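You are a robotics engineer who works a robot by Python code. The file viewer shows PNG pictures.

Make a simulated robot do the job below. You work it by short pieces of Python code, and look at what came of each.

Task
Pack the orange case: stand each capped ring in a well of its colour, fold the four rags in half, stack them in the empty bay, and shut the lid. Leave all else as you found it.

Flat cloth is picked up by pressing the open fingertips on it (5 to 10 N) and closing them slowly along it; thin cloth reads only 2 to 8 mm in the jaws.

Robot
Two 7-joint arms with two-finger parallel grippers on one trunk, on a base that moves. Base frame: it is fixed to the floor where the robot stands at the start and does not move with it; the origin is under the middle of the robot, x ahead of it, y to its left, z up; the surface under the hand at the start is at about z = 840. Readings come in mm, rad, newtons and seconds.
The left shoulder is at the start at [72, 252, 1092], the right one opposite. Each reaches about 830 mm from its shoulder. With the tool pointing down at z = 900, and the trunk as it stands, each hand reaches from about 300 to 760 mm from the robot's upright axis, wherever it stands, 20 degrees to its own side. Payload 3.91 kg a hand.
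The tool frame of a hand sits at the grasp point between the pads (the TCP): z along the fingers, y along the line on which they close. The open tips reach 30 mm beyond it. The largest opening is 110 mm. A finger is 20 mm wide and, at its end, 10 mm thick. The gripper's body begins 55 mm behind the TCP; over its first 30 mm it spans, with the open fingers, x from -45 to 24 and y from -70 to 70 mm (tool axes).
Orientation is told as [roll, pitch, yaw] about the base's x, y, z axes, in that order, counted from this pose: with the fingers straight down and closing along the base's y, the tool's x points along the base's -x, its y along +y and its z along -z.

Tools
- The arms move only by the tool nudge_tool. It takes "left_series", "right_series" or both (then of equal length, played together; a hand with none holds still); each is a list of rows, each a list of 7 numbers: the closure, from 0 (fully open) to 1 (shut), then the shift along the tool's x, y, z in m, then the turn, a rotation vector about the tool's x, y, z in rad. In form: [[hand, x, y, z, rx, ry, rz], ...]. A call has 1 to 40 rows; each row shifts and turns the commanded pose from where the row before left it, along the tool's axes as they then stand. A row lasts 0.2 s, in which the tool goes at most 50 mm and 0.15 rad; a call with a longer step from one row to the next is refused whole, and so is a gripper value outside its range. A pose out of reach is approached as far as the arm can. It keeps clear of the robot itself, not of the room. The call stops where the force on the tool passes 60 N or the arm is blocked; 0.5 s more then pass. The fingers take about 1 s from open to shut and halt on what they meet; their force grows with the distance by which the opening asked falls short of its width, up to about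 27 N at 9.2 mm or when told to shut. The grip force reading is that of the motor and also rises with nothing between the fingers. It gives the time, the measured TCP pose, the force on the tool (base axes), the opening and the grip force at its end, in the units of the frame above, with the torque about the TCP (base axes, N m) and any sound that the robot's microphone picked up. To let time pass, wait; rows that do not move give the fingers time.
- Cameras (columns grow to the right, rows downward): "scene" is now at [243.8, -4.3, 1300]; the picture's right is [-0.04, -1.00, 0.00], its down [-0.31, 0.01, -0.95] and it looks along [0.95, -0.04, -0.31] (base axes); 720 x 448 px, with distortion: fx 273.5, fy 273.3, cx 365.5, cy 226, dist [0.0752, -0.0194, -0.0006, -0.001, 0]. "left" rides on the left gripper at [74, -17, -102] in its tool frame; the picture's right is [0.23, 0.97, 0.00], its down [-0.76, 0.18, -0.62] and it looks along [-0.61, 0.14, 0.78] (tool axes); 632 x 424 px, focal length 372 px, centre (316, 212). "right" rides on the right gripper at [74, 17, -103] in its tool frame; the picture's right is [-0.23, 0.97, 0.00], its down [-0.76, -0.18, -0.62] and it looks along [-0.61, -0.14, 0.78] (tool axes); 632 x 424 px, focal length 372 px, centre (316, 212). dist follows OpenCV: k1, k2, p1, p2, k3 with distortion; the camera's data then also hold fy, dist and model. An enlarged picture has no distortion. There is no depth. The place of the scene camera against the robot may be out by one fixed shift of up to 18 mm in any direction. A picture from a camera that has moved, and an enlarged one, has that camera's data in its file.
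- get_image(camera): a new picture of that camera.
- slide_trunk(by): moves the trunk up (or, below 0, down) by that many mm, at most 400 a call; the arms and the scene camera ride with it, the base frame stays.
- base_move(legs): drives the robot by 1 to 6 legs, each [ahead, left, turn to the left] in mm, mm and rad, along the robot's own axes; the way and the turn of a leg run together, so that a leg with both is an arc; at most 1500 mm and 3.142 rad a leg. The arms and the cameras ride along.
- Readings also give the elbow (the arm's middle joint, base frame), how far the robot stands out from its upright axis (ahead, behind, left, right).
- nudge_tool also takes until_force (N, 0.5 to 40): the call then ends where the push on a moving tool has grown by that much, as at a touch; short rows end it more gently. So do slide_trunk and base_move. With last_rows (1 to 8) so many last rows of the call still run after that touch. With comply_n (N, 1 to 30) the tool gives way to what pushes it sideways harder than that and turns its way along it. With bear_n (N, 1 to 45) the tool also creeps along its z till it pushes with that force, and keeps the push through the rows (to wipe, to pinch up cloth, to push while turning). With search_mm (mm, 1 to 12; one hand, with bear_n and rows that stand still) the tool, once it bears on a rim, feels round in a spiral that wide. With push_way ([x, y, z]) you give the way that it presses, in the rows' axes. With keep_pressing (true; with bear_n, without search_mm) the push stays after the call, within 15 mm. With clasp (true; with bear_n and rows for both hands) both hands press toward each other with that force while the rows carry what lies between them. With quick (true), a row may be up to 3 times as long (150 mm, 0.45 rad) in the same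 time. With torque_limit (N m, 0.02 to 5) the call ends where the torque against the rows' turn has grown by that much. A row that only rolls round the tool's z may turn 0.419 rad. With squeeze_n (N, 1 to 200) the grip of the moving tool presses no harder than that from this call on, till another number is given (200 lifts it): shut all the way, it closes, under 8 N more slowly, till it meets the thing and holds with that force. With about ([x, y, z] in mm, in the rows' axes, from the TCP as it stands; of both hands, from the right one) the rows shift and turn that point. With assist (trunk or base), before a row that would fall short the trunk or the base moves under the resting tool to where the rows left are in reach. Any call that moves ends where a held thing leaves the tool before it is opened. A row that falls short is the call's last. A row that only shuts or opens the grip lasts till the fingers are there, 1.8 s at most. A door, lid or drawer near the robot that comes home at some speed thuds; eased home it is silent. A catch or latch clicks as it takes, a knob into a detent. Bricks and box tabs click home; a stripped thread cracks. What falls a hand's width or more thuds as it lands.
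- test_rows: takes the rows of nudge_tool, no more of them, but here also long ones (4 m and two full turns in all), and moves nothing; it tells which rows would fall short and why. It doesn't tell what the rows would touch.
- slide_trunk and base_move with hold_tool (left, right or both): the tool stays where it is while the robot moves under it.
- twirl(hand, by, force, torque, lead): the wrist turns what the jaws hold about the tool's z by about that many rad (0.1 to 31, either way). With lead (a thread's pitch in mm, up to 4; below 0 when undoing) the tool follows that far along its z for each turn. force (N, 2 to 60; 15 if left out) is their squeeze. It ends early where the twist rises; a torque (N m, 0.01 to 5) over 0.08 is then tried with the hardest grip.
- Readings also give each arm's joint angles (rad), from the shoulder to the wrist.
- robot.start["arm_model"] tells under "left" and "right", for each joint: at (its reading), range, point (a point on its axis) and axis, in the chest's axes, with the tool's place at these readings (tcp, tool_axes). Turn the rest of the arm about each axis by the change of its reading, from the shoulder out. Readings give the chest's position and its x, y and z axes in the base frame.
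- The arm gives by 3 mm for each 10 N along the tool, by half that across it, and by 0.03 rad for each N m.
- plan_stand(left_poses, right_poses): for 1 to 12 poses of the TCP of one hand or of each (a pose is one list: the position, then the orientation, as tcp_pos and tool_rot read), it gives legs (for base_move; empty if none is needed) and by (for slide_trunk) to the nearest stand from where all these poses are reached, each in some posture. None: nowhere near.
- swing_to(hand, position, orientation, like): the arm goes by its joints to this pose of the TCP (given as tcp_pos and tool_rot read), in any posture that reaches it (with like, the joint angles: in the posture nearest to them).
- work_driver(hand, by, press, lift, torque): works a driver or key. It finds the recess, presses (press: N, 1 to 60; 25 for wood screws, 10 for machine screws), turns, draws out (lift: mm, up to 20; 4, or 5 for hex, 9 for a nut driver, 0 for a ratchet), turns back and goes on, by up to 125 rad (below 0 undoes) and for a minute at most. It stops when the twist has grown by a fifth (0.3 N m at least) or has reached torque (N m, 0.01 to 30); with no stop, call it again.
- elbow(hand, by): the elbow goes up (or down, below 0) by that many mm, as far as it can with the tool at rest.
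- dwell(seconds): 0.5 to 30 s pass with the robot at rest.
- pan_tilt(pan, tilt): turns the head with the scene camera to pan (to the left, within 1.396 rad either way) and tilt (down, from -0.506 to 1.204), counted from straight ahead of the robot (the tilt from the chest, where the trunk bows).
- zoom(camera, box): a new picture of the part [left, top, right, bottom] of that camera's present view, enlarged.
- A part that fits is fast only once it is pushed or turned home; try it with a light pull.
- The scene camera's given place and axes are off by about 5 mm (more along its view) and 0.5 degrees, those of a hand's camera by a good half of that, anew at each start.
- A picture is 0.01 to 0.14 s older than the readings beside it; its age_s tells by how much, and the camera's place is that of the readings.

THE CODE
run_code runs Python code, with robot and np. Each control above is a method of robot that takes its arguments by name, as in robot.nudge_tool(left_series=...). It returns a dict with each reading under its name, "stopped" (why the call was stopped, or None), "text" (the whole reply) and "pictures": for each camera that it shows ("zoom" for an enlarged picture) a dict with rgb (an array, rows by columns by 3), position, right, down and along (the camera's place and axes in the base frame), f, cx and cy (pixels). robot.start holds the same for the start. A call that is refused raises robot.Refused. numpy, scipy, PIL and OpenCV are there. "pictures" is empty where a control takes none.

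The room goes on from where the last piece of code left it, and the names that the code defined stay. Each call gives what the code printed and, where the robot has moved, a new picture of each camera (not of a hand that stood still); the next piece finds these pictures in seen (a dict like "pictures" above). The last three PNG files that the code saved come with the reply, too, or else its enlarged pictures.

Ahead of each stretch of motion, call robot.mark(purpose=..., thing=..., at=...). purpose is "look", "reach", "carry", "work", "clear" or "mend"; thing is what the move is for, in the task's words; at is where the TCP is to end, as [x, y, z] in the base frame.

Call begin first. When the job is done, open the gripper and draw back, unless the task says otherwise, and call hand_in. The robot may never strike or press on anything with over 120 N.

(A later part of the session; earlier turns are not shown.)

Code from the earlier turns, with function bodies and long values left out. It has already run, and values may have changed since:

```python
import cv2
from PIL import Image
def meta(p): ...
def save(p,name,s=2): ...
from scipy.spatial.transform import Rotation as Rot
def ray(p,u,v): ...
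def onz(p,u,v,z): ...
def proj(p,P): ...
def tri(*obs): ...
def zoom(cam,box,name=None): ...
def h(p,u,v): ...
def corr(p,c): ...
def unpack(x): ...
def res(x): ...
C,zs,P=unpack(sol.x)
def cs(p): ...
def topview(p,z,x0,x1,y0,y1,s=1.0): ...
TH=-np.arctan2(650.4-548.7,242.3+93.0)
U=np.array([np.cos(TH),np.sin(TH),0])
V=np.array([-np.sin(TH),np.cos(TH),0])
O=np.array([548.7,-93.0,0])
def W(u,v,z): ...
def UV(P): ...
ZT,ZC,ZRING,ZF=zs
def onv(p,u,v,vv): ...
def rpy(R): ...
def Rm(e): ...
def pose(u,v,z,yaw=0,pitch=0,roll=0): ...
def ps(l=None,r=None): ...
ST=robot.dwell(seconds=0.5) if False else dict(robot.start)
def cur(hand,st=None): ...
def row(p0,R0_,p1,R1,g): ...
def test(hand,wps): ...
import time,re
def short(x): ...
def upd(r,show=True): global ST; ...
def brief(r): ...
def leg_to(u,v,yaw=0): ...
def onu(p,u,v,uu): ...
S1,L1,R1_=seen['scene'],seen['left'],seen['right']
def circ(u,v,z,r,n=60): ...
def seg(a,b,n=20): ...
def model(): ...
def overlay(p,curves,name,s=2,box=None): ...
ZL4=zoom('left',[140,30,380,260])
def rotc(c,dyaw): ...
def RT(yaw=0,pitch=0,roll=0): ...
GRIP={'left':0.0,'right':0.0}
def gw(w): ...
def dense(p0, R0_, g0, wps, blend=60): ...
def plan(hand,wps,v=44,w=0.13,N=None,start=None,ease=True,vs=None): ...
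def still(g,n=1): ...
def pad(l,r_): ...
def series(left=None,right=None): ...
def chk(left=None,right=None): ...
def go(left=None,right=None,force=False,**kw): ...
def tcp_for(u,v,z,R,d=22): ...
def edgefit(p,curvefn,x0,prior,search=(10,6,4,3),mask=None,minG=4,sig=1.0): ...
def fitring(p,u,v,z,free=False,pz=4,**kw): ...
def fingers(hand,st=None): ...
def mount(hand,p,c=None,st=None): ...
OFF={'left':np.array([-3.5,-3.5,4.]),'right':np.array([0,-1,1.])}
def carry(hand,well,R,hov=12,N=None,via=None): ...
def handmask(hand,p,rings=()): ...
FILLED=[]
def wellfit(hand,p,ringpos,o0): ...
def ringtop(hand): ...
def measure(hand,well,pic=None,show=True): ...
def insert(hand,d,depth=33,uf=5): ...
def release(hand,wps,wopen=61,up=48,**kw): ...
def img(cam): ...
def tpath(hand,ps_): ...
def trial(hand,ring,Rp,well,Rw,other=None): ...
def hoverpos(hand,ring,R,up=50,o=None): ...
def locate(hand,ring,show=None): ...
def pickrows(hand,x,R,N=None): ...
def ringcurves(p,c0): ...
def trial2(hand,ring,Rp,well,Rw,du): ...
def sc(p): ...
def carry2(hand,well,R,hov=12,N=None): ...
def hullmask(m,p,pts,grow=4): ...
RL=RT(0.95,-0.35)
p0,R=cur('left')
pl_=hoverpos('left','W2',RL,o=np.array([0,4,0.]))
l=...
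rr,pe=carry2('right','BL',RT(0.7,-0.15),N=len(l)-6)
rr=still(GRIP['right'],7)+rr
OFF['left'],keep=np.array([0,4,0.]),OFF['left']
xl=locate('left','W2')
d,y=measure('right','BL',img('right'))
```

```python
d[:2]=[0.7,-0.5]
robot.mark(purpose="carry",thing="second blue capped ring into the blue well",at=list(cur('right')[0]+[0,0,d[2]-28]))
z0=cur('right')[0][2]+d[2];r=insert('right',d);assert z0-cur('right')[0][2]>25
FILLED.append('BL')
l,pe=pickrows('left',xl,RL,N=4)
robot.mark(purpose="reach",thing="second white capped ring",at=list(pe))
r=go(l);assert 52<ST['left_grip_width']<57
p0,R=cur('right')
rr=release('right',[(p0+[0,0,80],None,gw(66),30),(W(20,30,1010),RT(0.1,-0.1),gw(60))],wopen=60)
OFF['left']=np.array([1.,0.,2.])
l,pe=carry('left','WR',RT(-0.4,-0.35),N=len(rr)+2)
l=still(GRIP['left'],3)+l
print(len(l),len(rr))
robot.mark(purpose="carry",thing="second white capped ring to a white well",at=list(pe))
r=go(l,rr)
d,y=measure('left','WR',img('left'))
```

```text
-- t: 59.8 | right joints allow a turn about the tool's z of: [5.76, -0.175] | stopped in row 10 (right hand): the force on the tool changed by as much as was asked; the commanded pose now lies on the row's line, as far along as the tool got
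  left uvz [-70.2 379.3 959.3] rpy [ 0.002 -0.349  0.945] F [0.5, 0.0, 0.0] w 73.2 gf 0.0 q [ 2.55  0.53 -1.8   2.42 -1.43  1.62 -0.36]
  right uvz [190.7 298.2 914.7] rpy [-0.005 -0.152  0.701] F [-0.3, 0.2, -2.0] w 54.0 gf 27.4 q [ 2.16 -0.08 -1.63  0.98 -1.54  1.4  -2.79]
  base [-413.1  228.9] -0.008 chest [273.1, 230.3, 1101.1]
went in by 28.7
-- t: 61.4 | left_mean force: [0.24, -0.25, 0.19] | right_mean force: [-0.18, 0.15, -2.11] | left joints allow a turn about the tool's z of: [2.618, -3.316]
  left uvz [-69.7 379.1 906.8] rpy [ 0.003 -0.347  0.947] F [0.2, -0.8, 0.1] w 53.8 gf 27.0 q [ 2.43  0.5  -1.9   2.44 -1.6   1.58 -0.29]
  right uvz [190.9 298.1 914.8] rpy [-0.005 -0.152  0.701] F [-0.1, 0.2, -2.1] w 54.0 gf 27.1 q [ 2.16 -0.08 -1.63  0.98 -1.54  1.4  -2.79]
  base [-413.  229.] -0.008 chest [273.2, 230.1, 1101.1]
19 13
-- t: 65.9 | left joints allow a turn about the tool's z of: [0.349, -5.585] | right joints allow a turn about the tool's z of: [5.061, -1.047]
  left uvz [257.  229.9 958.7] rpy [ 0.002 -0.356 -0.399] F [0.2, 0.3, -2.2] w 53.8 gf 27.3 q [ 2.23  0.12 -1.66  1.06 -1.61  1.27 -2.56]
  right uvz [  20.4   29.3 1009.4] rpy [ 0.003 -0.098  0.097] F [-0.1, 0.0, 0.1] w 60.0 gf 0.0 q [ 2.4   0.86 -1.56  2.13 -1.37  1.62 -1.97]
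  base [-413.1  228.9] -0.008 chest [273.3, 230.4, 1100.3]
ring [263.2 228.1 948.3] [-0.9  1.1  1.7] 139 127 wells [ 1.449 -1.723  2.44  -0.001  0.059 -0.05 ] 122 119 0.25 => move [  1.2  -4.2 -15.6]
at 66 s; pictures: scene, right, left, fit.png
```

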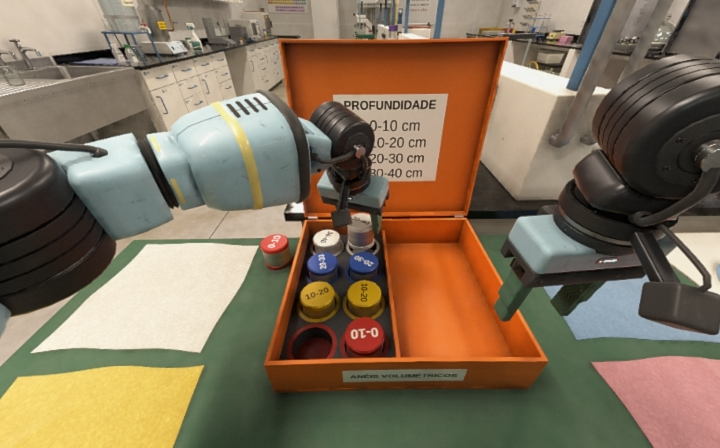

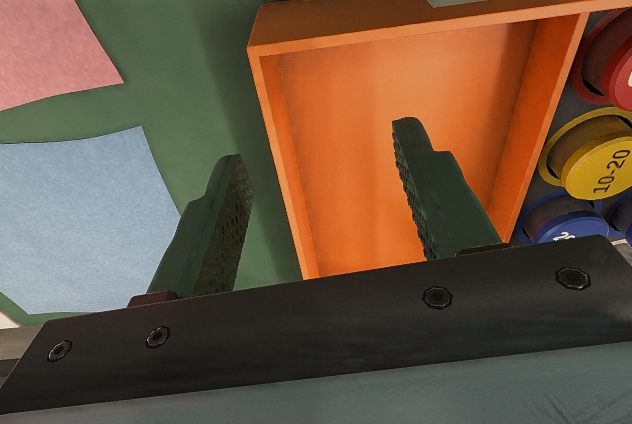

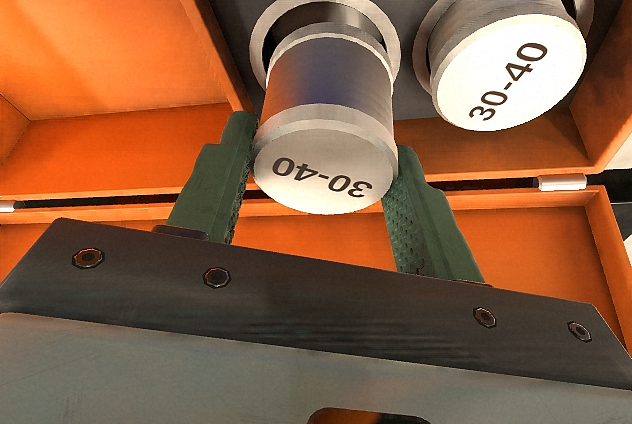

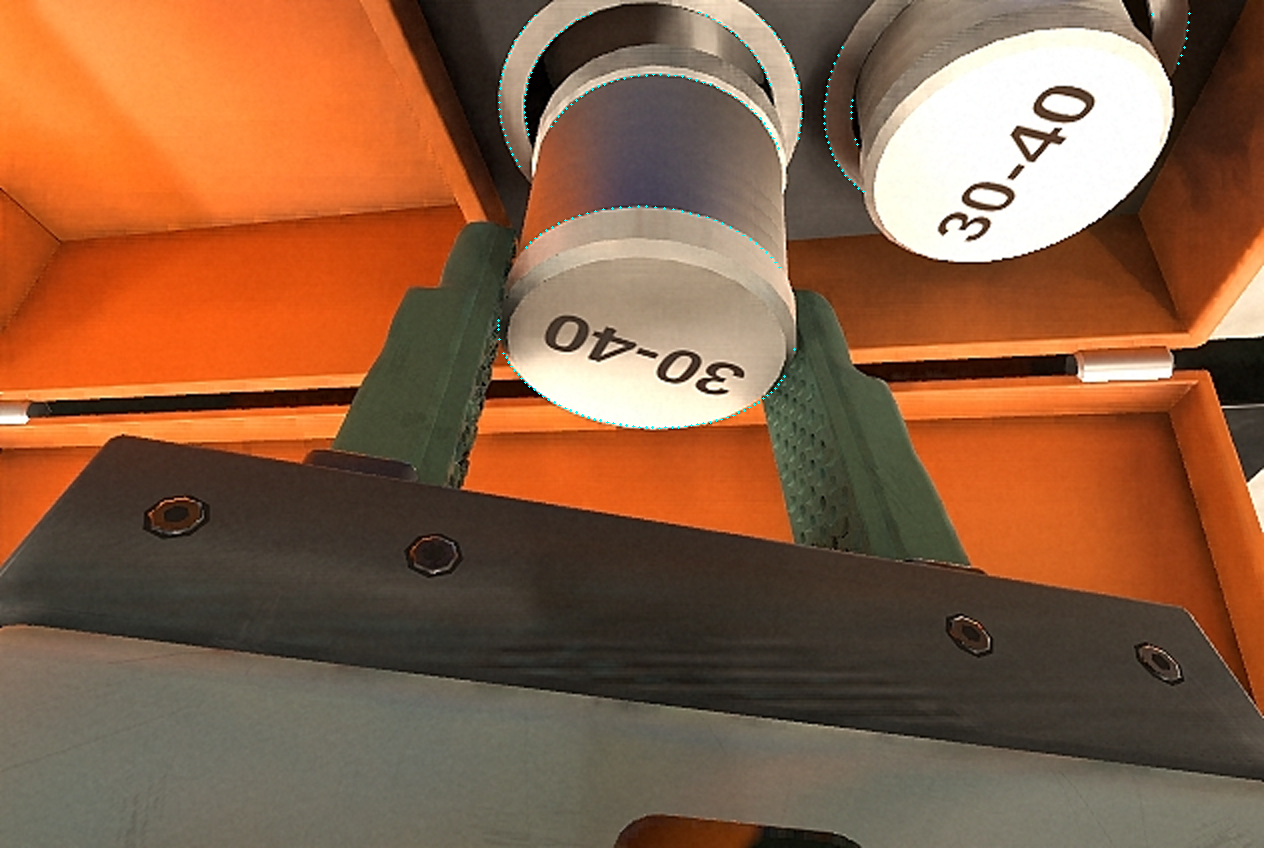

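```python
d[:2]=[1.2,-3.9]
robot.mark(purpose="carry",thing="second white capped ring into the white well",at=list(cur('left')[0]+[0,0,d[2]-28]))
z0=cur('left')[0][2]+d[2];r=insert('left',d);assert z0-cur('left')[0][2]>25
FILLED.append('WR')
RL=RT(-0.3,-0.06);OFF['left']=np.array([-2.5,-1,3.5])
p0,R=cur('left');pl_=hoverpos('left','R2',RL,up=55)
l=release('left',[(p0+[0,0,68]-15*U,None,gw(64),25),(W(240,390,985),RL,gw(72),25),(pl_,None,None)],wopen=60,up=42)
robot.mark(purpose="reach",thing="second red capped ring",at=list(pl_))
r=go(l)
xl=locate('left','R2')
```

```text
-- t: 68.7 | left joints allow a turn about the tool's z of: [0.349, -5.585] | stopped in row 11 (left hand): the force on the tool changed by as much as was asked; the commanded pose now lies on the row's line, as far along as the tool got
  left uvz [257.9 225.7 916.8] rpy [ 0.    -0.354 -0.397] F [0.0, 0.0, -2.1] w 53.8 gf 26.7 q [ 2.17  0.1  -1.68  1.06 -1.66  1.21 -2.54]
  right uvz [  20.4   29.3 1009.2] rpy [ 0.003 -0.098  0.097] F [0.0, 0.3, 0.2] w 60.0 gf 0.0 q [ 2.4   0.86 -1.56  2.13 -1.37  1.62 -1.97]
  base [-413.  229.] -0.008 chest [273.4, 230.4, 1100.3]
went in by 26.3
-- t: 71.4 | left joints allow a turn about the tool's z of: [0.175, -5.76]
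  left uvz [257.3 408.1 968. ] rpy [ 0.    -0.056 -0.299] F [0.0, -0.1, 0.0] w 70.8 gf 0.1 q [ 2.25  0.35 -1.64  0.98 -1.47  1.58 -2.81]
  right uvz [  20.4   29.3 1009.3] rpy [ 0.003 -0.098  0.097] F [-0.1, 0.1, 0.3] w 60.0 gf 0.0 q [ 2.4   0.86 -1.56  2.13 -1.37  1.62 -1.97]
  base [-413.  229.] -0.008 chest [273.3, 230.4, 1100.3]
R2 [260.8 404.7 895.9] [-0.5 -2.9  1.4] 148 143 0.24
at 71 s; pictures: scene, left
```

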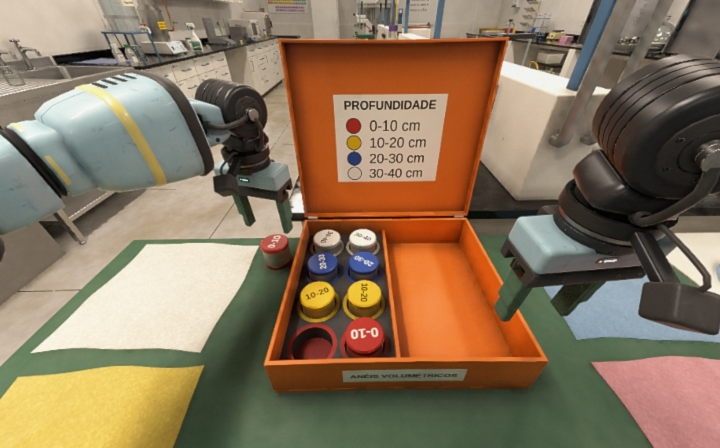

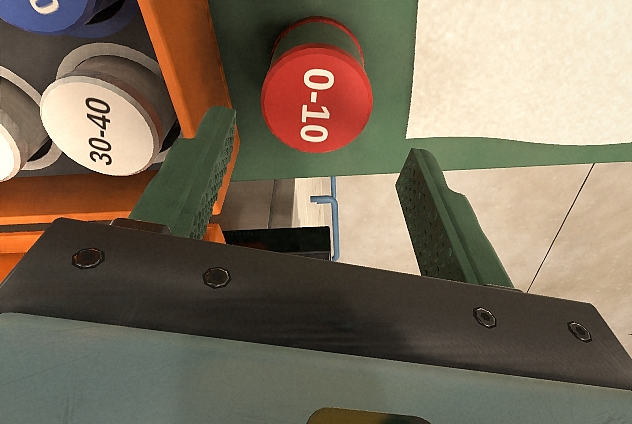

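```python
pe=tcp_for(xl[0]-0.3,xl[1],xl[2]-8.0,RL)
l=plan('left',[(pe+[0,0,40],RL,gw(68)),(pe,None,gw(68))],v=25)+still(gw(68))+still(gw(42))
robot.mark(purpose="reach",thing="second red capped ring",at=list(pe))
r=go(l);assert 52<ST['left_grip_width']<57
OFF['left']=np.array([-1.5,-1,2])
l,pe=carry('left','RL',RT(-0.72,-0.06))
robot.mark(purpose="carry",thing="second red capped ring to a red well",at=list(pe))
r=go(l)
d,y=measure('left','RL',img('left'))
```

```text
-- t: 73.0 | left_mean force: [0.34, 0.16, 0.02] | right_mean force: [-0.03, 0.22, 0.28] | left joints allow a turn about the tool's z of: [0.175, -5.76]
  left uvz [259.3 404.7 909.8] rpy [ 0.003 -0.067 -0.299] F [0.1, 0.3, 0.0] w 53.8 gf 27.1 q [ 2.16  0.36 -1.66  1.   -1.52  1.48 -2.79]
  right uvz [  20.2   29.4 1009.4] rpy [ 0.003 -0.098  0.097] F [-0.1, 0.2, 0.3] w 60.0 gf 0.1 q [ 2.4   0.86 -1.56  2.13 -1.37  1.62 -1.97]
  base [-413.  229.] -0.008 chest [273.3, 230.6, 1100.3]
-- t: 75.7 | left joints allow a turn about the tool's z of: [0.524, -5.76]
  left uvz [ 43.3 301.8 959.2] rpy [ 0.    -0.059 -0.722] F [0.0, 0.0, -2.5] w 53.8 gf 26.8 q [ 2.29  0.49 -1.61  1.93 -1.44  1.51 -2.42]
  right uvz [  20.3   29.2 1009.3] rpy [ 0.003 -0.098  0.097] F [-0.2, 0.0, 0.4] w 60.0 gf 0.0 q [ 2.4   0.86 -1.56  2.13 -1.37  1.62 -1.97]
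  base [-413.1  228.9] -0.008 chest [273.2, 230.4, 1100.7]
ring [ 44.5 300.9 946. ] [ 0.2 -0.   0.3] 132 96 wells [-1.44   0.409  0.948 -0.    -0.003 -0.113] 97 96 0.23 => move [ -0.4   1.1 -14.8]
at 76 s; pictures: scene, left, fit.png
```

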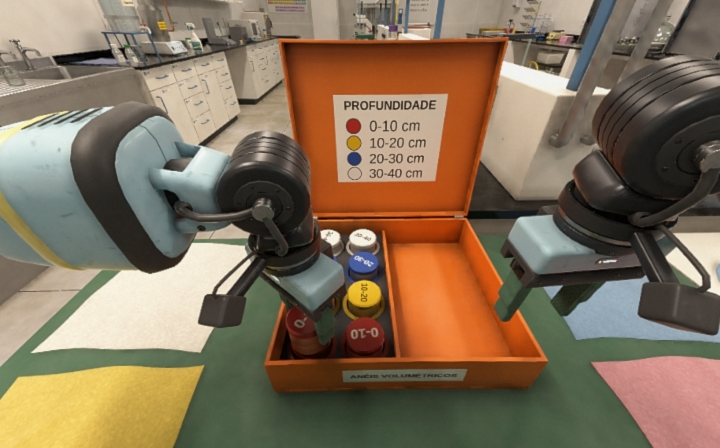

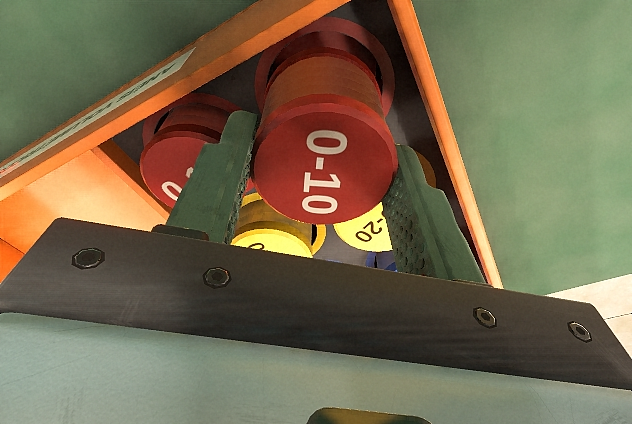

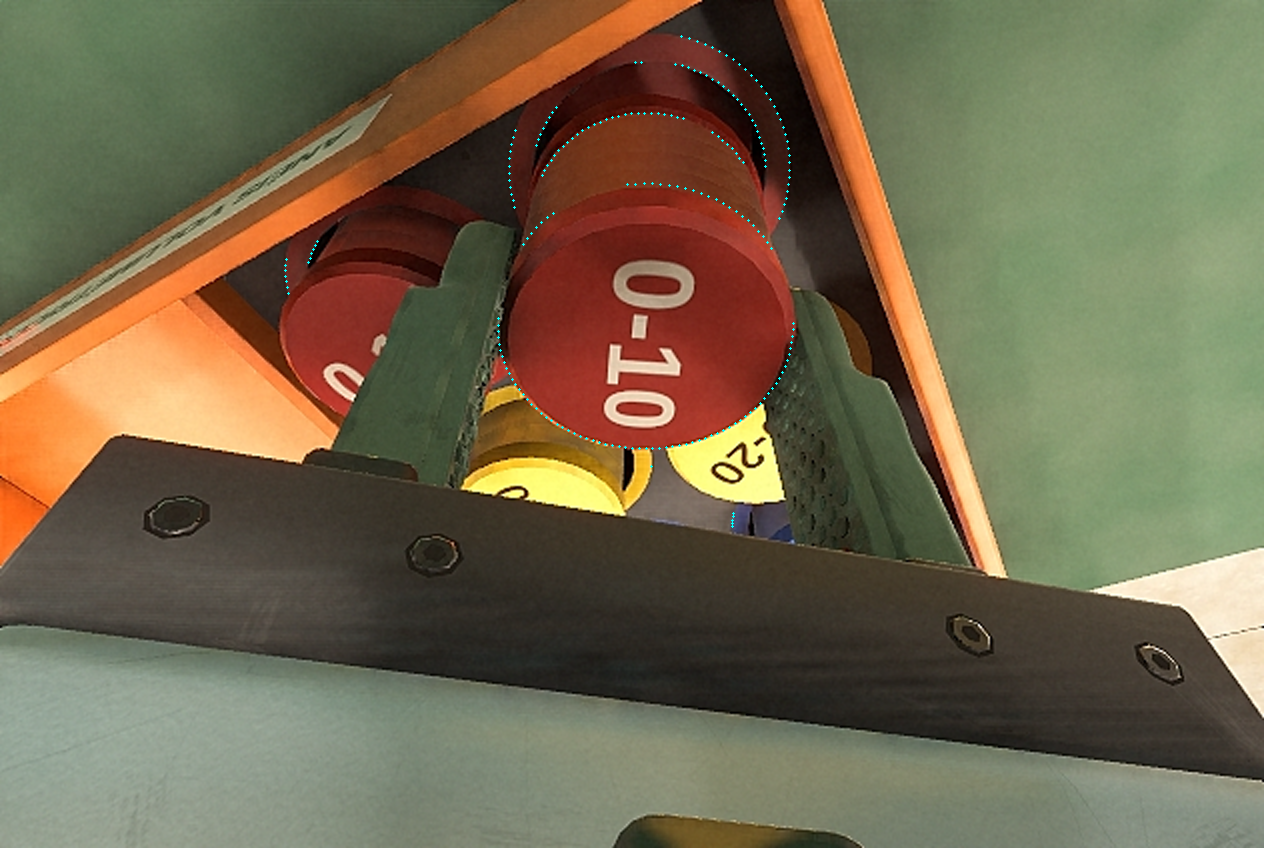

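```python
robot.mark(purpose="carry",thing="second red capped ring into the red well",at=list(cur('left')[0]+[0,0,d[2]-28]))
z0=cur('left')[0][2]+d[2];r=insert('left',d)
def stand(l=None,r=None):
    a=ps(l,r)
    if isinstance(a,str) or a[0] is None: return a
    x,y,t=ST['robot x, y, heading']
    for ah,le,w in a[0]:
        dd=np.array([ah,le]) if abs(w)<1e-6 else np.array([[np.sin(w),-(1-np.cos(w))],[1-np.cos(w),np.sin(w)]])/w@[ah,le]
        x+=np.cos(t)*dd[0]-np.sin(t)*dd[1];y+=np.sin(t)*dd[0]+np.cos(t)*dd[1];t+=w
    return UV([x,y]),round(t-TH,2),a[1]
for nm,(u1,u2,vl,vr) in {'yellow':(25,-200,680,490),'white':(305,80,690,500),'pink':(25,-200,-140,-330),'blue':(305,80,-150,-340)}.items():
    for p1,p2 in((0,0),(-0.3,-0.3),(0,-0.5)):
        print(nm,p1,p2,stand([pose(u1,vl,871,0,p1),pose(u2,vl,871,0,p2)],[pose(u1,vr,871,0,p1),pose(u2,vr,871,0,p2)]))
```

```text
-- t: 78.3 | left joints allow a turn about the tool's z of: [0.524, -5.411] | stopped in row 10 (left hand): the force on the tool changed by as much as was asked; the commanded pose now lies on the row's line, as far along as the tool got
  left uvz [ 42.8 303.  916.7] rpy [ 0.    -0.059 -0.72 ] F [0.1, 0.1, -2.3] w 53.8 gf 27.4 q [ 2.22  0.5  -1.66  1.95 -1.52  1.46 -2.41]
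  right uvz [  20.3   29.3 1009.3] rpy [ 0.003 -0.098  0.097] F [-0.2, 0.0, 0.3] w 60.0 gf 0.1 q [ 2.4   0.86 -1.56  2.13 -1.37  1.62 -1.97]
  base [-413.  229.] -0.008 chest [273.2, 230.5, 1100.6]
went in by 27.7
yellow 0 0 (array([-486.9,  379.5]), np.float64(0.25), 0.0)
yellow -0.3 -0.3 (array([-486.9,  379.5]), np.float64(0.25), 100.0)
yellow 0 -0.5 (array([-485.2,  604.5]), np.float64(-0.01), 100.0)
white 0 0 (array([-261.9,  377.8]), np.float64(0.25), 100.0)
white -0.3 -0.3 (array([-261.9,  377.8]), np.float64(0.25), 100.0)
white 0 -0.5 (array([-261.9,  377.8]), np.float64(0.25), 100.0)
pink 0 0 (array([-414.2,   79. ]), np.float64(-0.27), 0.0)
pink -0.3 -0.3 (array([-414.2,   79. ]), np.float64(-0.53), 0.0)
pink 0 -0.5 (array([-414.2,   79. ]), np.float64(-0.53), 100.0)
blue 0 0 (None, None)
blue -0.3 -0.3 (None, None)
blue 0 -0.5 (None, None)
at 78 s; pictures: scene, left
```

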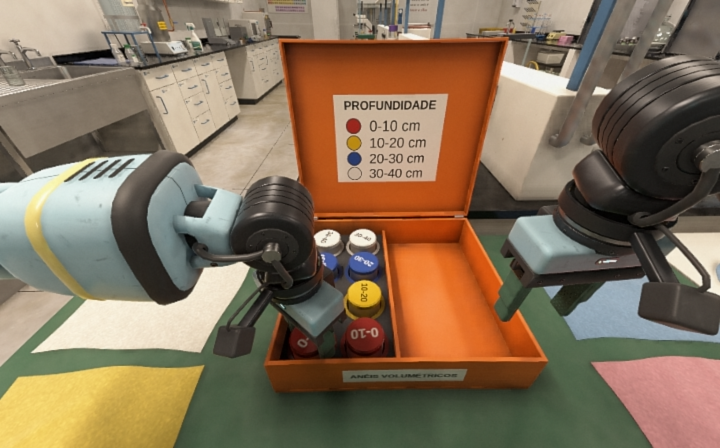

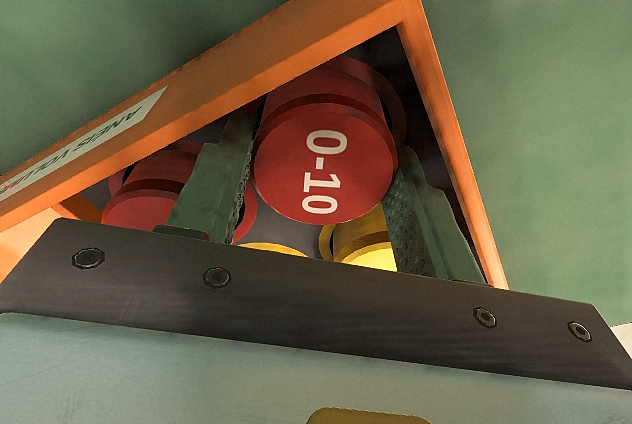

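```python
for nm,l,r_ in [('blue far both p0',[pose(305,-150,871)],[pose(305,-340,871)]),
 ('blue far both p-.3',[pose(305,-150,871,0,-.3)],[pose(305,-340,871,0,-.3)]),
 ('blue far both p-.3 yaw',[pose(305,-150,871,-.3,-.3)],[pose(305,-340,871,-.3,-.3)]),
 ('blue far both p-.6',[pose(305,-150,871,0,-.6)],[pose(305,-340,871,0,-.6)]),
 ('blue far R only',None,[pose(305,-245,871)]),
 ('blue far R corner',None,[pose(305,-350,871)]),
 ('blue far L only',[pose(305,-150,871)],None),
 ('blue far L only2',[pose(305,-350,871)],None),
 ('deep R',None,[pose(450,-100,871)]),
 ('deep R2',None,[pose(450,-300,871)]),
 ('deep R3',None,[pose(400,-450,871)]),
 ('deep L',[pose(450,400,871)],None),
 ('deep L2',[pose(550,400,871)],None),
 ('deep L3',[pose(450,750,871)],None),
 ('deep L4',[pose(400,900,871)],None),
 ]:
    print(nm,stand(l,r_))
```

```text
blue far both p0 (None, None)
blue far both p-.3 (None, None)
blue far both p-.3 yaw (None, None)
blue far both p-.6 (None, None)
blue far R only (array([-338.6,  153.4]), np.float64(0.25), 0.0)
blue far R corner (array([-338.6,  153.4]), np.float64(0.25), 0.0)
blue far L only (array([-414.2,   79. ]), np.float64(-1.58), 100.0)
blue far L only2 (array([-492. , -295.5]), np.float64(-1.05), -100.0)
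deep R (array([-338.6,  153.4]), np.float64(1.04), 100.0)
deep R2 (None, None)
deep R3 (None, None)
deep L (array([-337.5,  303.4]), np.float64(-1.05), 100.0)
deep L2 (array([565.3, 671.6]), np.float64(-1.05), 100.0)
deep L3 (array([-261.9,  377.8]), np.float64(-0.53), 100.0)
deep L4 (array([  43.1, 1050.6]), np.float64(-0.01), 0.0)
at 78 s; pictures: scene
```

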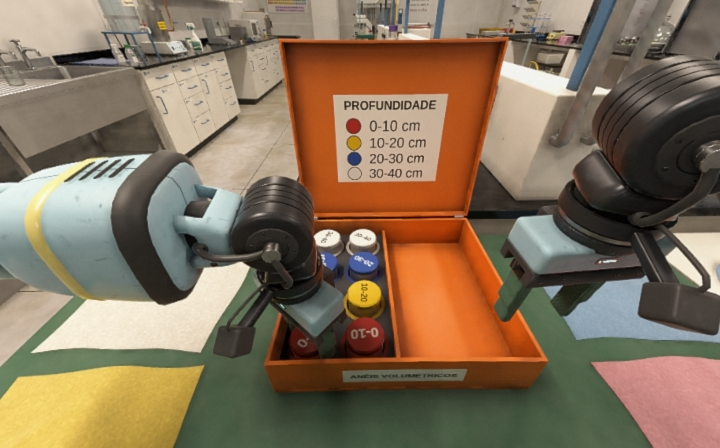

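```python
def pin(ub,vb):
    l=[pose(ub+72+590,vb+252,900),pose(ub+72+150,vb+252+570,900,1.0)];r_=[pose(ub+72+590,vb-252,900),pose(ub+72+150,vb-252-570,900,-1.0)]
    return stand(l,r_)
t0=time.time()
for i in(-1,0,1,2):
    out=[]
    for j in(5,4,3,2,0,-2,-3,-4,-5,-6):
        ub,vb=-413+75*i,229+75*j;a=pin(ub,vb)
        out.append('%d:'%vb+('-' if a[0] is None else '(%d,%d,%.1f,%d)'%(a[0][0],a[0][1],a[1],a[2])))
    print(-413+75*i,' '.join(out))
print(time.time()-t0)
```

```text
-488 604:(-485,604,-0.0,-100) 529:(-485,529,-0.0,-100) 454:(-411,454,-0.0,0) 379:(-336,378,-0.0,0) 229:(-338,228,-0.0,0) 79:(-414,79,-0.0,0) 4:(-489,4,-0.0,-100) -71:- -146:- -221:-
-413 604:- 529:- 454:(-411,454,-0.0,-100) 379:(-336,378,-0.0,0) 229:(-338,228,-0.0,0) 79:(-414,79,-0.0,-100) 4:- -71:- -146:- -221:-
-338 604:- 529:- 454:- 379:(-261,377,-0.0,100) 229:(-338,228,-0.0,0) 79:- 4:- -71:- -146:- -221:-
-263 604:- 529:- 454:- 379:- 229:- 79:- 4:- -71:- -146:- -221:-
5.435860872268677
at 78 s; pictures: scene
```

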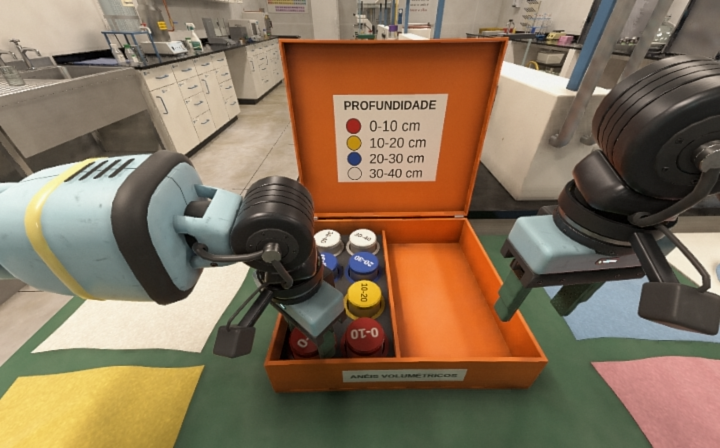

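```python
qL=corr(L1,rotc(C['l'],-0.304));qZ=corr(ZL4,rotc(C['l'],-0.304));qS=corr(S1,rotc(C['s'],-0.304));qR=corr(R1_,rotc(C['r'],-0.304))
for n,p,u,v in(('wFR',qZ,446.3,364.8),('wNR',qZ,533.8,151.8),('wNL',qL,516,149),('wFL',qL,446,251),('yFR',qZ,523.8,125.3),('yFL',qL,529,124)): print(n,UV(onz(p,u,v,ZT+1)))
def emu(P,R,stand_):
    # pose that, from the present base, is the same relative to the robot as P,R would be from stand_
    x,y,a=ST['robot x, y, heading'];b=W(stand_[0],stand_[1],0);Rz=Rot.from_euler('z',a-(TH+stand_[2])).as_matrix()
    return np.array([x,y,0])+Rz@(np.array(P)-b),Rz@R
def emutest(stand_,lw,rw):
    x,y,a=ST['robot x, y, heading'];Rz=Rot.from_euler('z',a).as_matrix();kw={}
    for hd,ws,s in(('left',lw,1),('right',rw,-1)):
        home=(np.array([x,y,0])+Rz@[480,170*s,1010],Rz@Rm([0,0,0]))
        kw[hd]=tpath(hd,[home]+[emu(P,R,stand_) for P,R in ws]) if ws else tpath(hd,[(np.array([x,y,0])+Rz@[400,330*s,1020],Rz@Rm([0,0,0]))])
    return chk(**kw)
def tip(u,v,z,R): return W(u,v,z)-30*R[:,2],R
for st in((-345,378,0.2),(-345,378,0.3),(-360,400,0.2)):
  for p1 in(-0.1,-0.2,-0.3):
    f=lambda v1,v2:[tip(310,v1,900,RT(0,p1)),tip(310,v1,842,RT(0,p1)),tip(310,v2,842,RT(0,p1)),tip(200,v2,930,RT(0,-0.4)),tip(80,v2,848,RT(0,-0.6))]
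    print(st,p1,emutest(st,f(690,676),f(494,508))[:230])
```

```text
wFR [312.8 464.4 841.8]
wNR [ 61.2 478.3 841.8]
wNL [ 72.1 725.4 841.8]
wFL [321.6 715.1 841.8]
yFR [ 40.8 462.7 841.8]
yFL [ 26.6 720.8 841.8]
(-345, 378, 0.2) -0.1 every row is in reach
(-345, 378, 0.2) -0.2 every row is in reach
(-345, 378, 0.2) -0.3 every row is in reach
(-345, 378, 0.3) -0.1 every row is in reach
(-345, 378, 0.3) -0.2 every row is in reach
(-345, 378, 0.3) -0.3 every row is in reach
(-360, 400, 0.2) -0.1 every row is in reach
(-360, 400, 0.2) -0.2 every row is in reach
(-360, 400, 0.2) -0.3 every row is in reach
at 78 s; pictures: scene
```

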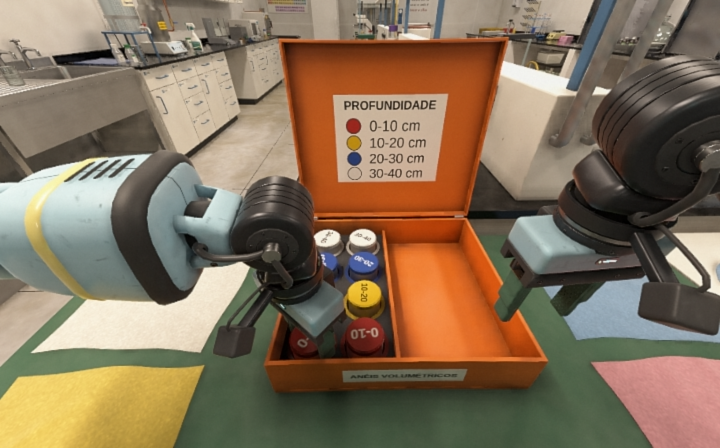

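```python
FILLED.append('RL')
p0,R=cur('left')
l=release('left',[(p0+[0,0,85],None,gw(60),30),(W(110,400,1010),RT(-0.2,-0.1),gw(36))],wopen=60)
rr=still(GRIP['right'],3)+plan('right',[(W(90,150,1010),RT(-0.15,-0.1),gw(36))],N=len(l)-3)
robot.mark(purpose="clear",thing="second red capped ring",at=list(W(110,400,1010)))
r=go(l,rr)
robot.mark(purpose="reach",thing="white rag",at=list(W(130,660,1010)))
r=upd(robot.base_move(legs=[leg_to(-357,390,0.2)]))
```

```text
-- t: 81.4 | left joints allow a turn about the tool's z of: [0.698, -5.236] | right joints allow a turn about the tool's z of: [4.887, -1.222]
  left uvz [ 110.6  399.9 1009.5] rpy [-0.002 -0.101 -0.207] F [0.2, -0.1, 0.3] w 35.8 gf 0.0 q [ 2.37  0.68 -1.6   1.78 -1.42  1.6  -2.24]
  right uvz [  90.2  150.2 1010.7] rpy [-0.002 -0.101 -0.151] F [-0.3, 0.2, 0.1] w 35.0 gf 0.0 q [ 2.38  0.42 -1.6   1.73 -1.41  1.6  -1.7 ]
  base [-413.  229.] -0.008 chest [273.1, 230.8, 1101.4]
-- t: 83.8
  left uvz [ 120.7  664.2 1009.7] rpy [-0.002 -0.101 -0.003] F [0.0, 0.0, 0.1] w 35.8 gf 0.0 q [ 2.37  0.68 -1.6   1.78 -1.42  1.6  -2.24]
  right uvz [ 151.5  415.2 1010.1] rpy [-0.002 -0.101  0.053] F [-0.1, 0.0, 0.3] w 35.0 gf 0.0 q [ 2.38  0.43 -1.6   1.73 -1.41  1.6  -1.7 ]
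  base [-357.1  389.6] 0.197 chest [375.5, 379.3, 1101.6]
at 84 s; pictures: scene, right, left
```

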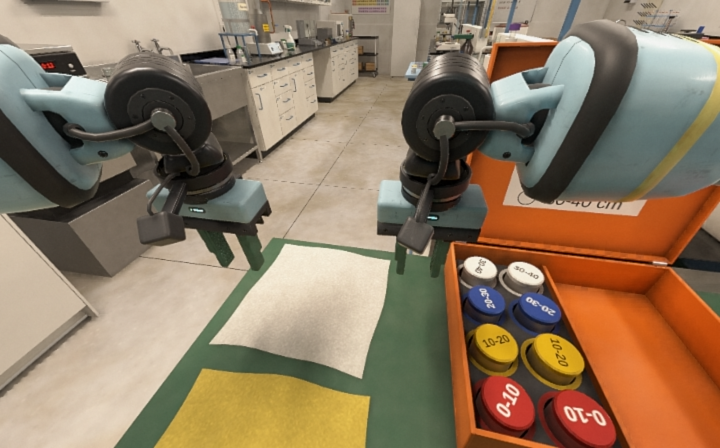

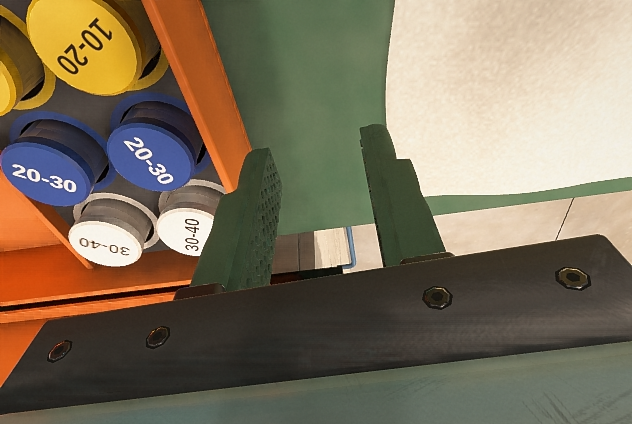

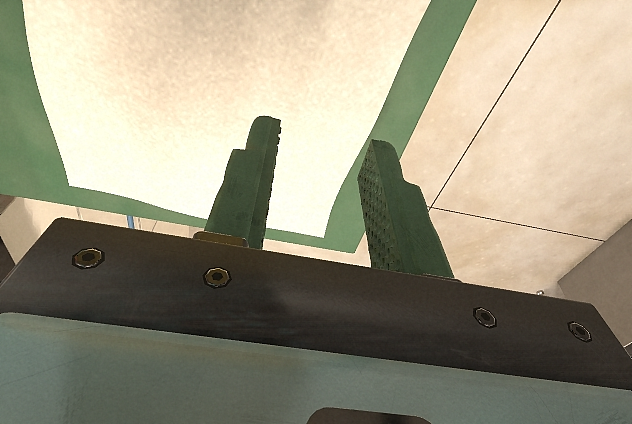

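```python
def tview(p,z,u0,u1,v0,v1,s=2.0,grid=50,name=None,marks=()):
    us=np.arange(u1,u0,-1/s);vs=np.arange(v1,v0,-1/s);A,B=np.meshgrid(us,vs,indexing='ij')
    Pw=O+A.reshape(-1,1)*U+B.reshape(-1,1)*V+[0,0,z]
    uv=proj(p,Pw).astype(np.float32);uv[((Pw-p['position'])@p['along'])/np.linalg.norm(Pw-p['position'],axis=1)<0.45]=-10
    uv=uv.reshape(*A.shape,2);im=cv2.remap(p['rgb'],uv[...,0],uv[...,1],cv2.INTER_LINEAR);raw=im.copy()
    if grid:
        ov=im.copy()
        for a in np.arange(np.ceil(u0/grid)*grid,u1,grid):
            yy=int((u1-a)*s);cv2.line(ov,(0,yy),(im.shape[1],yy),(0,255,255),1)
        for b in np.arange(np.ceil(v0/grid)*grid,v1,grid):
            xx=int((v1-b)*s);cv2.line(ov,(xx,0),(xx,im.shape[0]),(0,255,255),1)
        im=cv2.addWeighted(ov,0.4,im,0.6,0)
        for a in np.arange(np.ceil(u0/grid)*grid,u1,grid): cv2.putText(im,'%d'%a,(2,int((u1-a)*s)-2),0,0.4,(255,0,255),1)
        for b in np.arange(np.ceil(v0/grid)*grid,v1,grid): cv2.putText(im,'%d'%b,(int((v1-b)*s)+2,12),0,0.4,(255,0,255),1)
    for a,b in marks: cv2.circle(im,(int((v1-b)*s),int((u1-a)*s)),3,(255,0,0),-1)
    if name: Image.fromarray(im).save(name)
    return im
Z=sc(zoom('scene',[190,220,420,400],'z.png'))
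a=tview(Z,ZT+1,20,360,430,760,2.4);b=tview(mount('left',seen['left']),ZT+1,20,360,430,760,2.4)
Image.fromarray(np.hstack([a,b])).save('tv.png')
```

```text
at 84 s; pictures: z.png, tv.png
```

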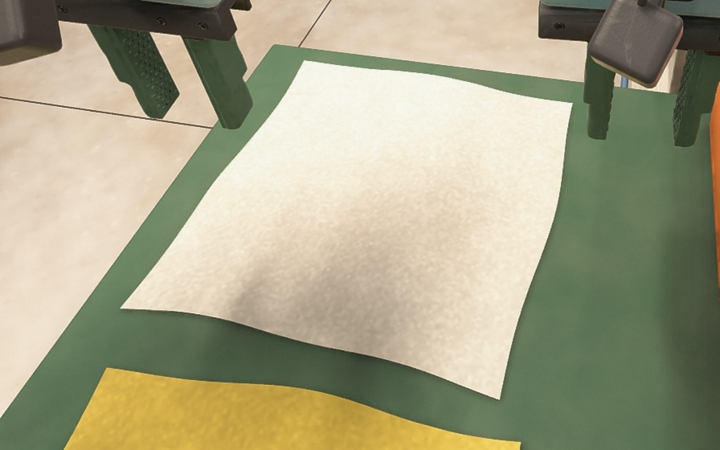

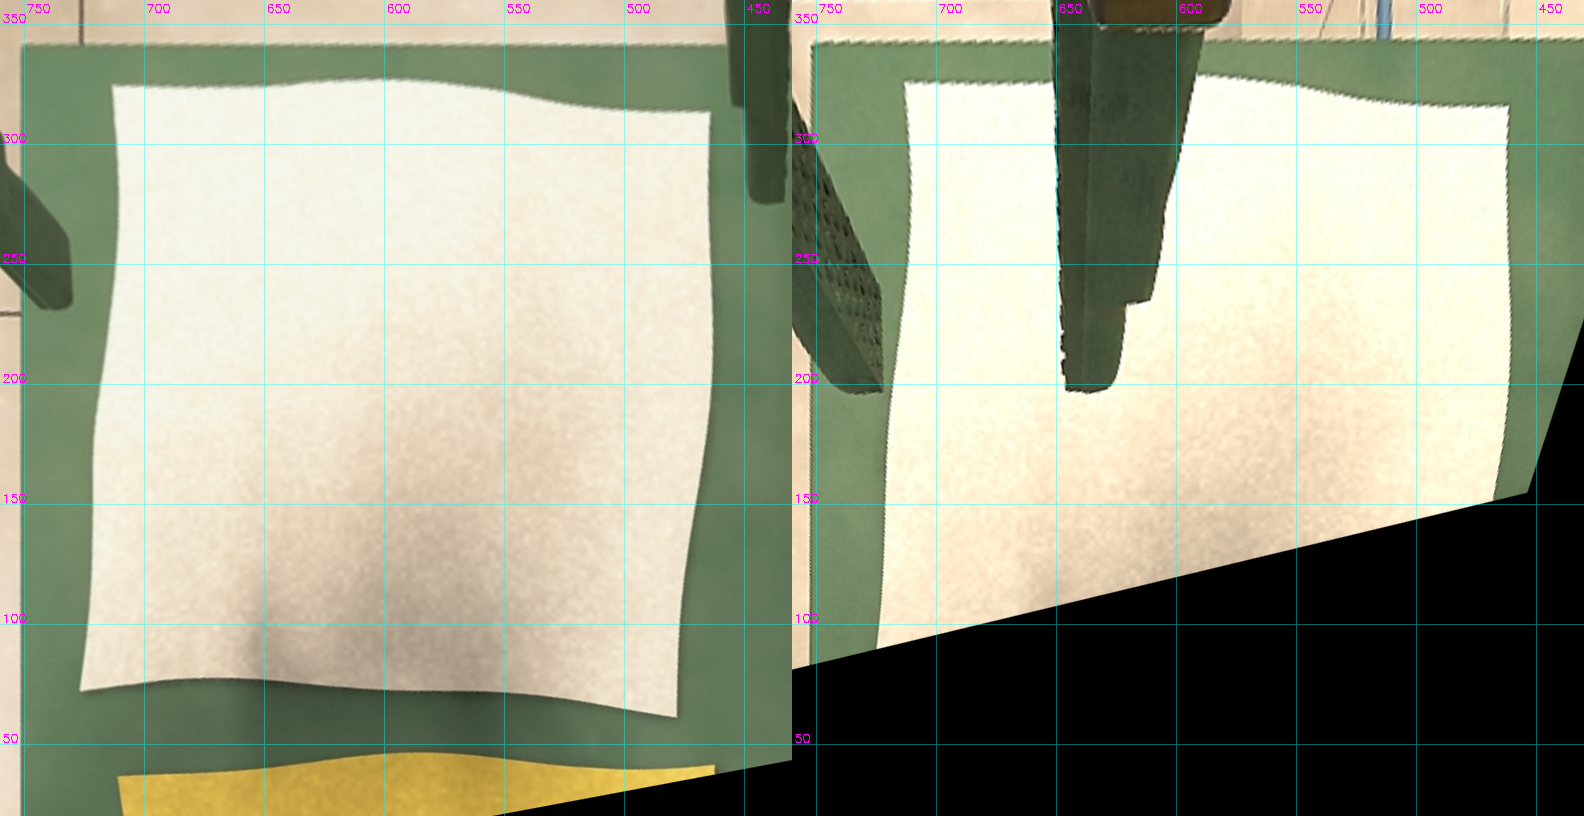

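```python
RP=RT(-0.04,-0.14)
def tp(u,v,z,R): return W(u,v,z)-30*R[:,2]
a=tp(310,684,ZT+24,RP);b=tp(301.5,492,ZT+24,RP)
l=plan('left',[(a+[0,0,50]-10*U,RP,gw(36),45),(a,None,None)],v=40);rr=plan('right',[(b+[0,0,50]-10*U,RP,gw(36),45),(b,None,None)],v=40,N=len(l))
robot.mark(purpose="reach",thing="white rag, far corners",at=list(a))
r=go(l,rr)
def tips(hand):
    P0,R=cur(hand);w=ST[hand+'_grip_width']/2
    return [tuple(UV(P0+R@[a_,s*(w+b_),30])[:2]) for s in(1,-1) for a_ in(10,-10) for b_ in(0,10)]
def handviews(box_l,box_r,z=None,name='tv.png',s=5):
    z=ZT+1 if z is None else z
    ims=[tview(mount(hd,img(hd)),z,*bx,s,grid=10,marks=tips(hd)) for hd,bx in(('left',box_l),('right',box_r))]
    Image.fromarray(np.hstack(ims)).save(name)
handviews((250,350,630,740),(250,350,440,550),s=6)
```

```text
-- t: 85.7 | left joints allow a turn about the tool's z of: [0.175, -5.76] | right joints allow a turn about the tool's z of: [5.061, -0.873]
  left uvz [305.7 684.6 894.3] rpy [-0.002 -0.138 -0.036] F [0.1, 0.0, 0.2] w 35.8 gf 0.0 q [ 2.11  0.22 -1.63  0.77 -1.57  1.4  -2.83]
  right uvz [297.7 492.6 894.6] rpy [ 0.    -0.139 -0.041] F [-0.2, 0.1, 0.4] w 35.0 gf 0.0 q [ 2.14  0.02 -1.7   0.85 -1.58  1.44 -2.07]
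  base [-357.   389.8] 0.197 chest [375.5, 379.2, 1101.6]
at 86 s; pictures: scene, right, left, tv.png
```

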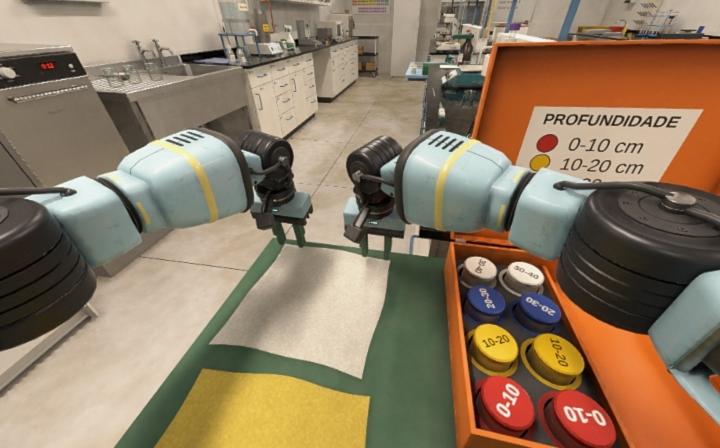

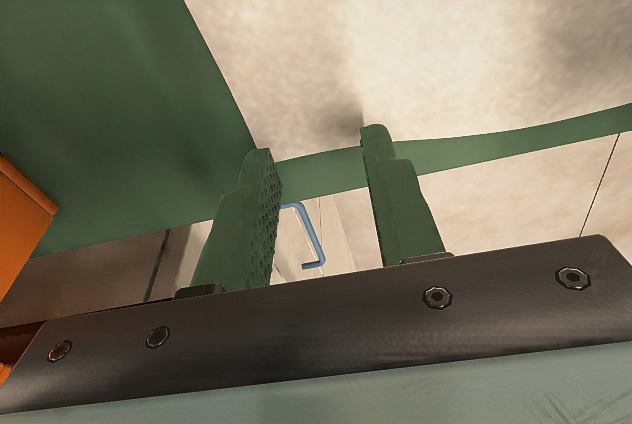

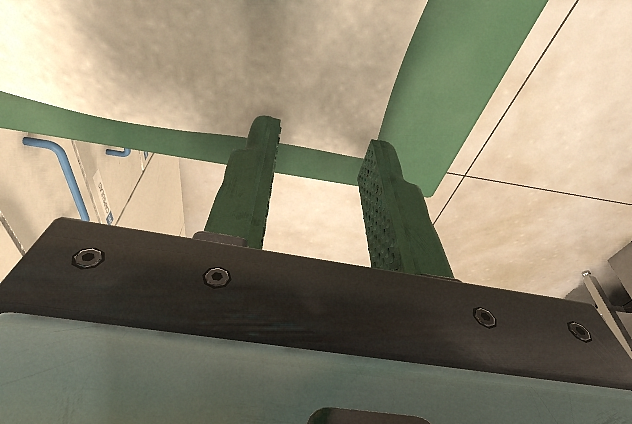

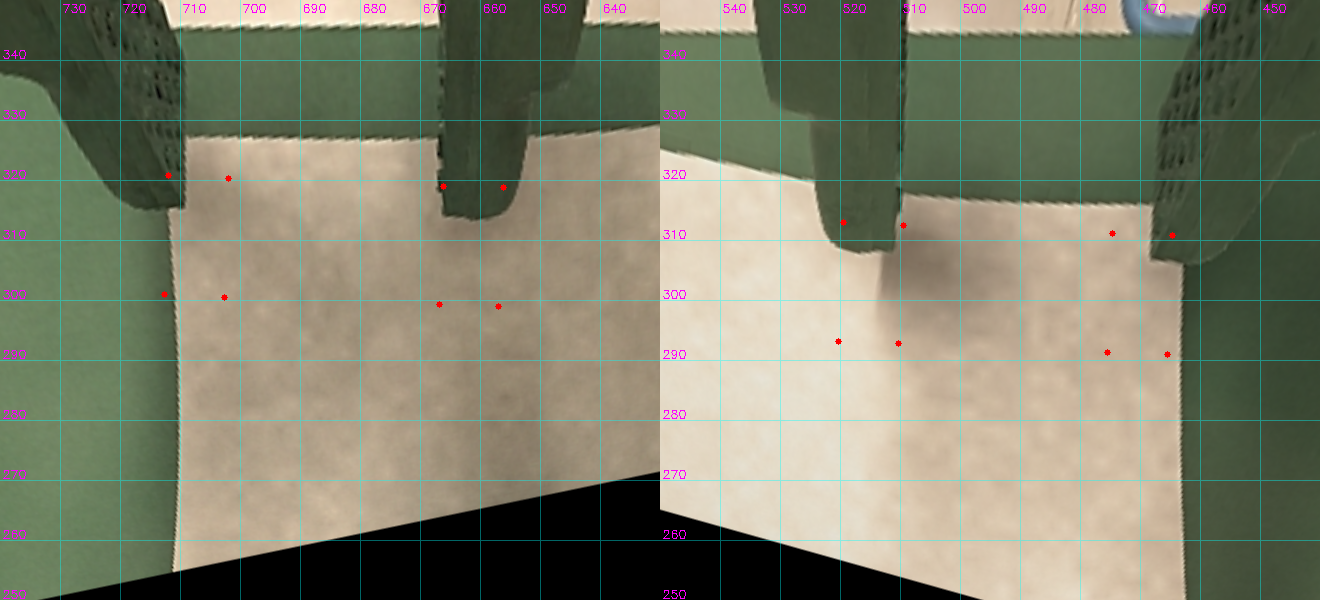

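```python
g=gw(36)
l=[[g,0,-0.0025,0,0,0,0]]+still(g,8);rr=still(g,9)
robot.mark(purpose="work",thing="white rag: pinch the far corners",at=list(tp(312,682,ZT+3,RP)))
r=go(l,rr,bear_n=7)
def tipz(hand):
    P0,R=cur(hand);return UV(P0+30*R[:,2])
print(tipz('left'),tipz('right'))
```

```text
-- t: 87.7 | left_mean force: [0.51, 0.38, 1.99] | right_mean force: [-0.54, 0.01, 1.13] | left joints allow a turn about the tool's z of: [0.175, -5.76] | right joints allow a turn about the tool's z of: [5.061, -0.873]
  left uvz [307.8 681.9 877.9] rpy [-0.002 -0.143 -0.034] F [2.1, 0.7, 6.0] w 35.5 gf 0.0 q [ 2.08  0.2  -1.64  0.74 -1.57  1.37 -2.84]
  right uvz [299.4 492.  874.4] rpy [ 0.    -0.141 -0.041] F [-3.0, -0.1, 8.5] w 35.2 gf 0.4 q [ 2.1   0.01 -1.71  0.82 -1.6   1.4  -2.08]
  base [-357.   389.8] 0.197 chest [374.2, 379.4, 1101.5]
[312.1 681.7 848.2] [303.6 491.8 844.7]
at 88 s; pictures: scene, right, left
```

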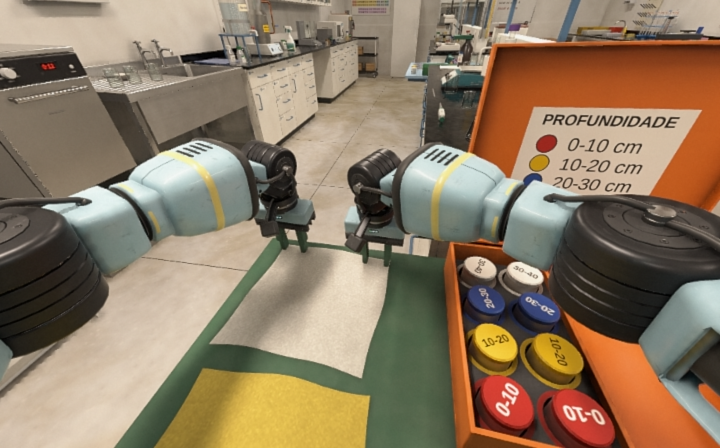

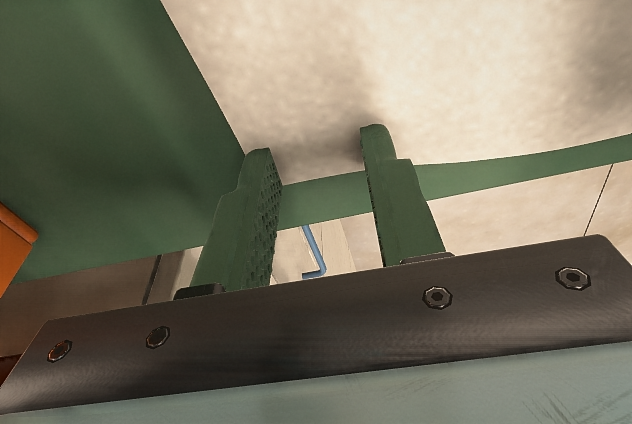

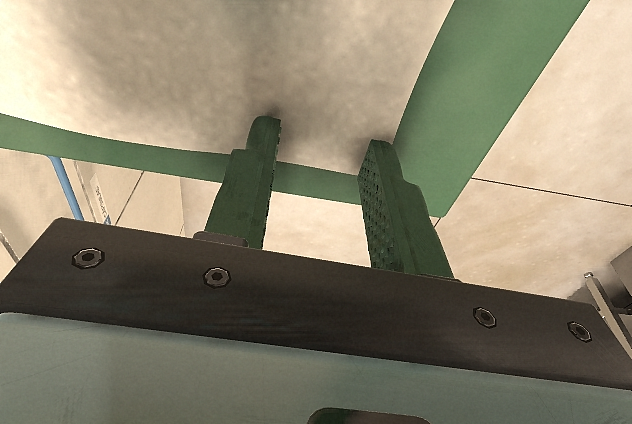

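```python
def closerows(w0,shift,step=4.0,wend=4.0):
    ws=list(np.arange(w0-step,wend-0.1,-step));rows=[];wp=w0
    for w in ws:
        rows.append([gw(w),0,shift*(wp-w)/(w0-ws[-1])/1000,0,0,0,0]);wp=w
    return rows+still(1.0,2)
l=closerows(36,-16);rr=closerows(36,16)
print(chk(l,rr))
r=go(l,rr,bear_n=7)
print(tipz('left'),tipz('right'))
za=zoom('left',[220,60,420,200],'a.png');zb=zoom('right',[220,60,420,200],'b.png');zc=zoom('scene',[250,200,420,310],'c.png')
```

```text
every row is in reach
-- t: 94.8 | left_mean force: [1.43, 3.41, 6.93] | right_mean force: [-2.29, -3.91, 7.37] | left joints allow a turn about the tool's z of: [0.175, -5.76] | right joints allow a turn about the tool's z of: [5.061, -0.873]
  left uvz [307.  667.7 878. ] rpy [ 0.009 -0.145 -0.038] F [0.1, 3.7, 7.4] w 2.8 gf 8.1 q [ 2.08  0.19 -1.64  0.76 -1.58  1.38 -2.8 ]
  right uvz [301.1 506.4 874.2] rpy [-0.002 -0.139 -0.041] F [-1.1, -3.8, 6.8] w 3.2 gf 4.2 q [ 2.1  -0.06 -1.7   0.72 -1.6   1.41 -2.12]
  base [-357.   389.8] 0.197 chest [374.4, 379.3, 1101.4]
[311.4 667.8 848.3] [305.2 506.2 844.5]
at 95 s; pictures: scene, right, left, a.png, b.png, c.png
```

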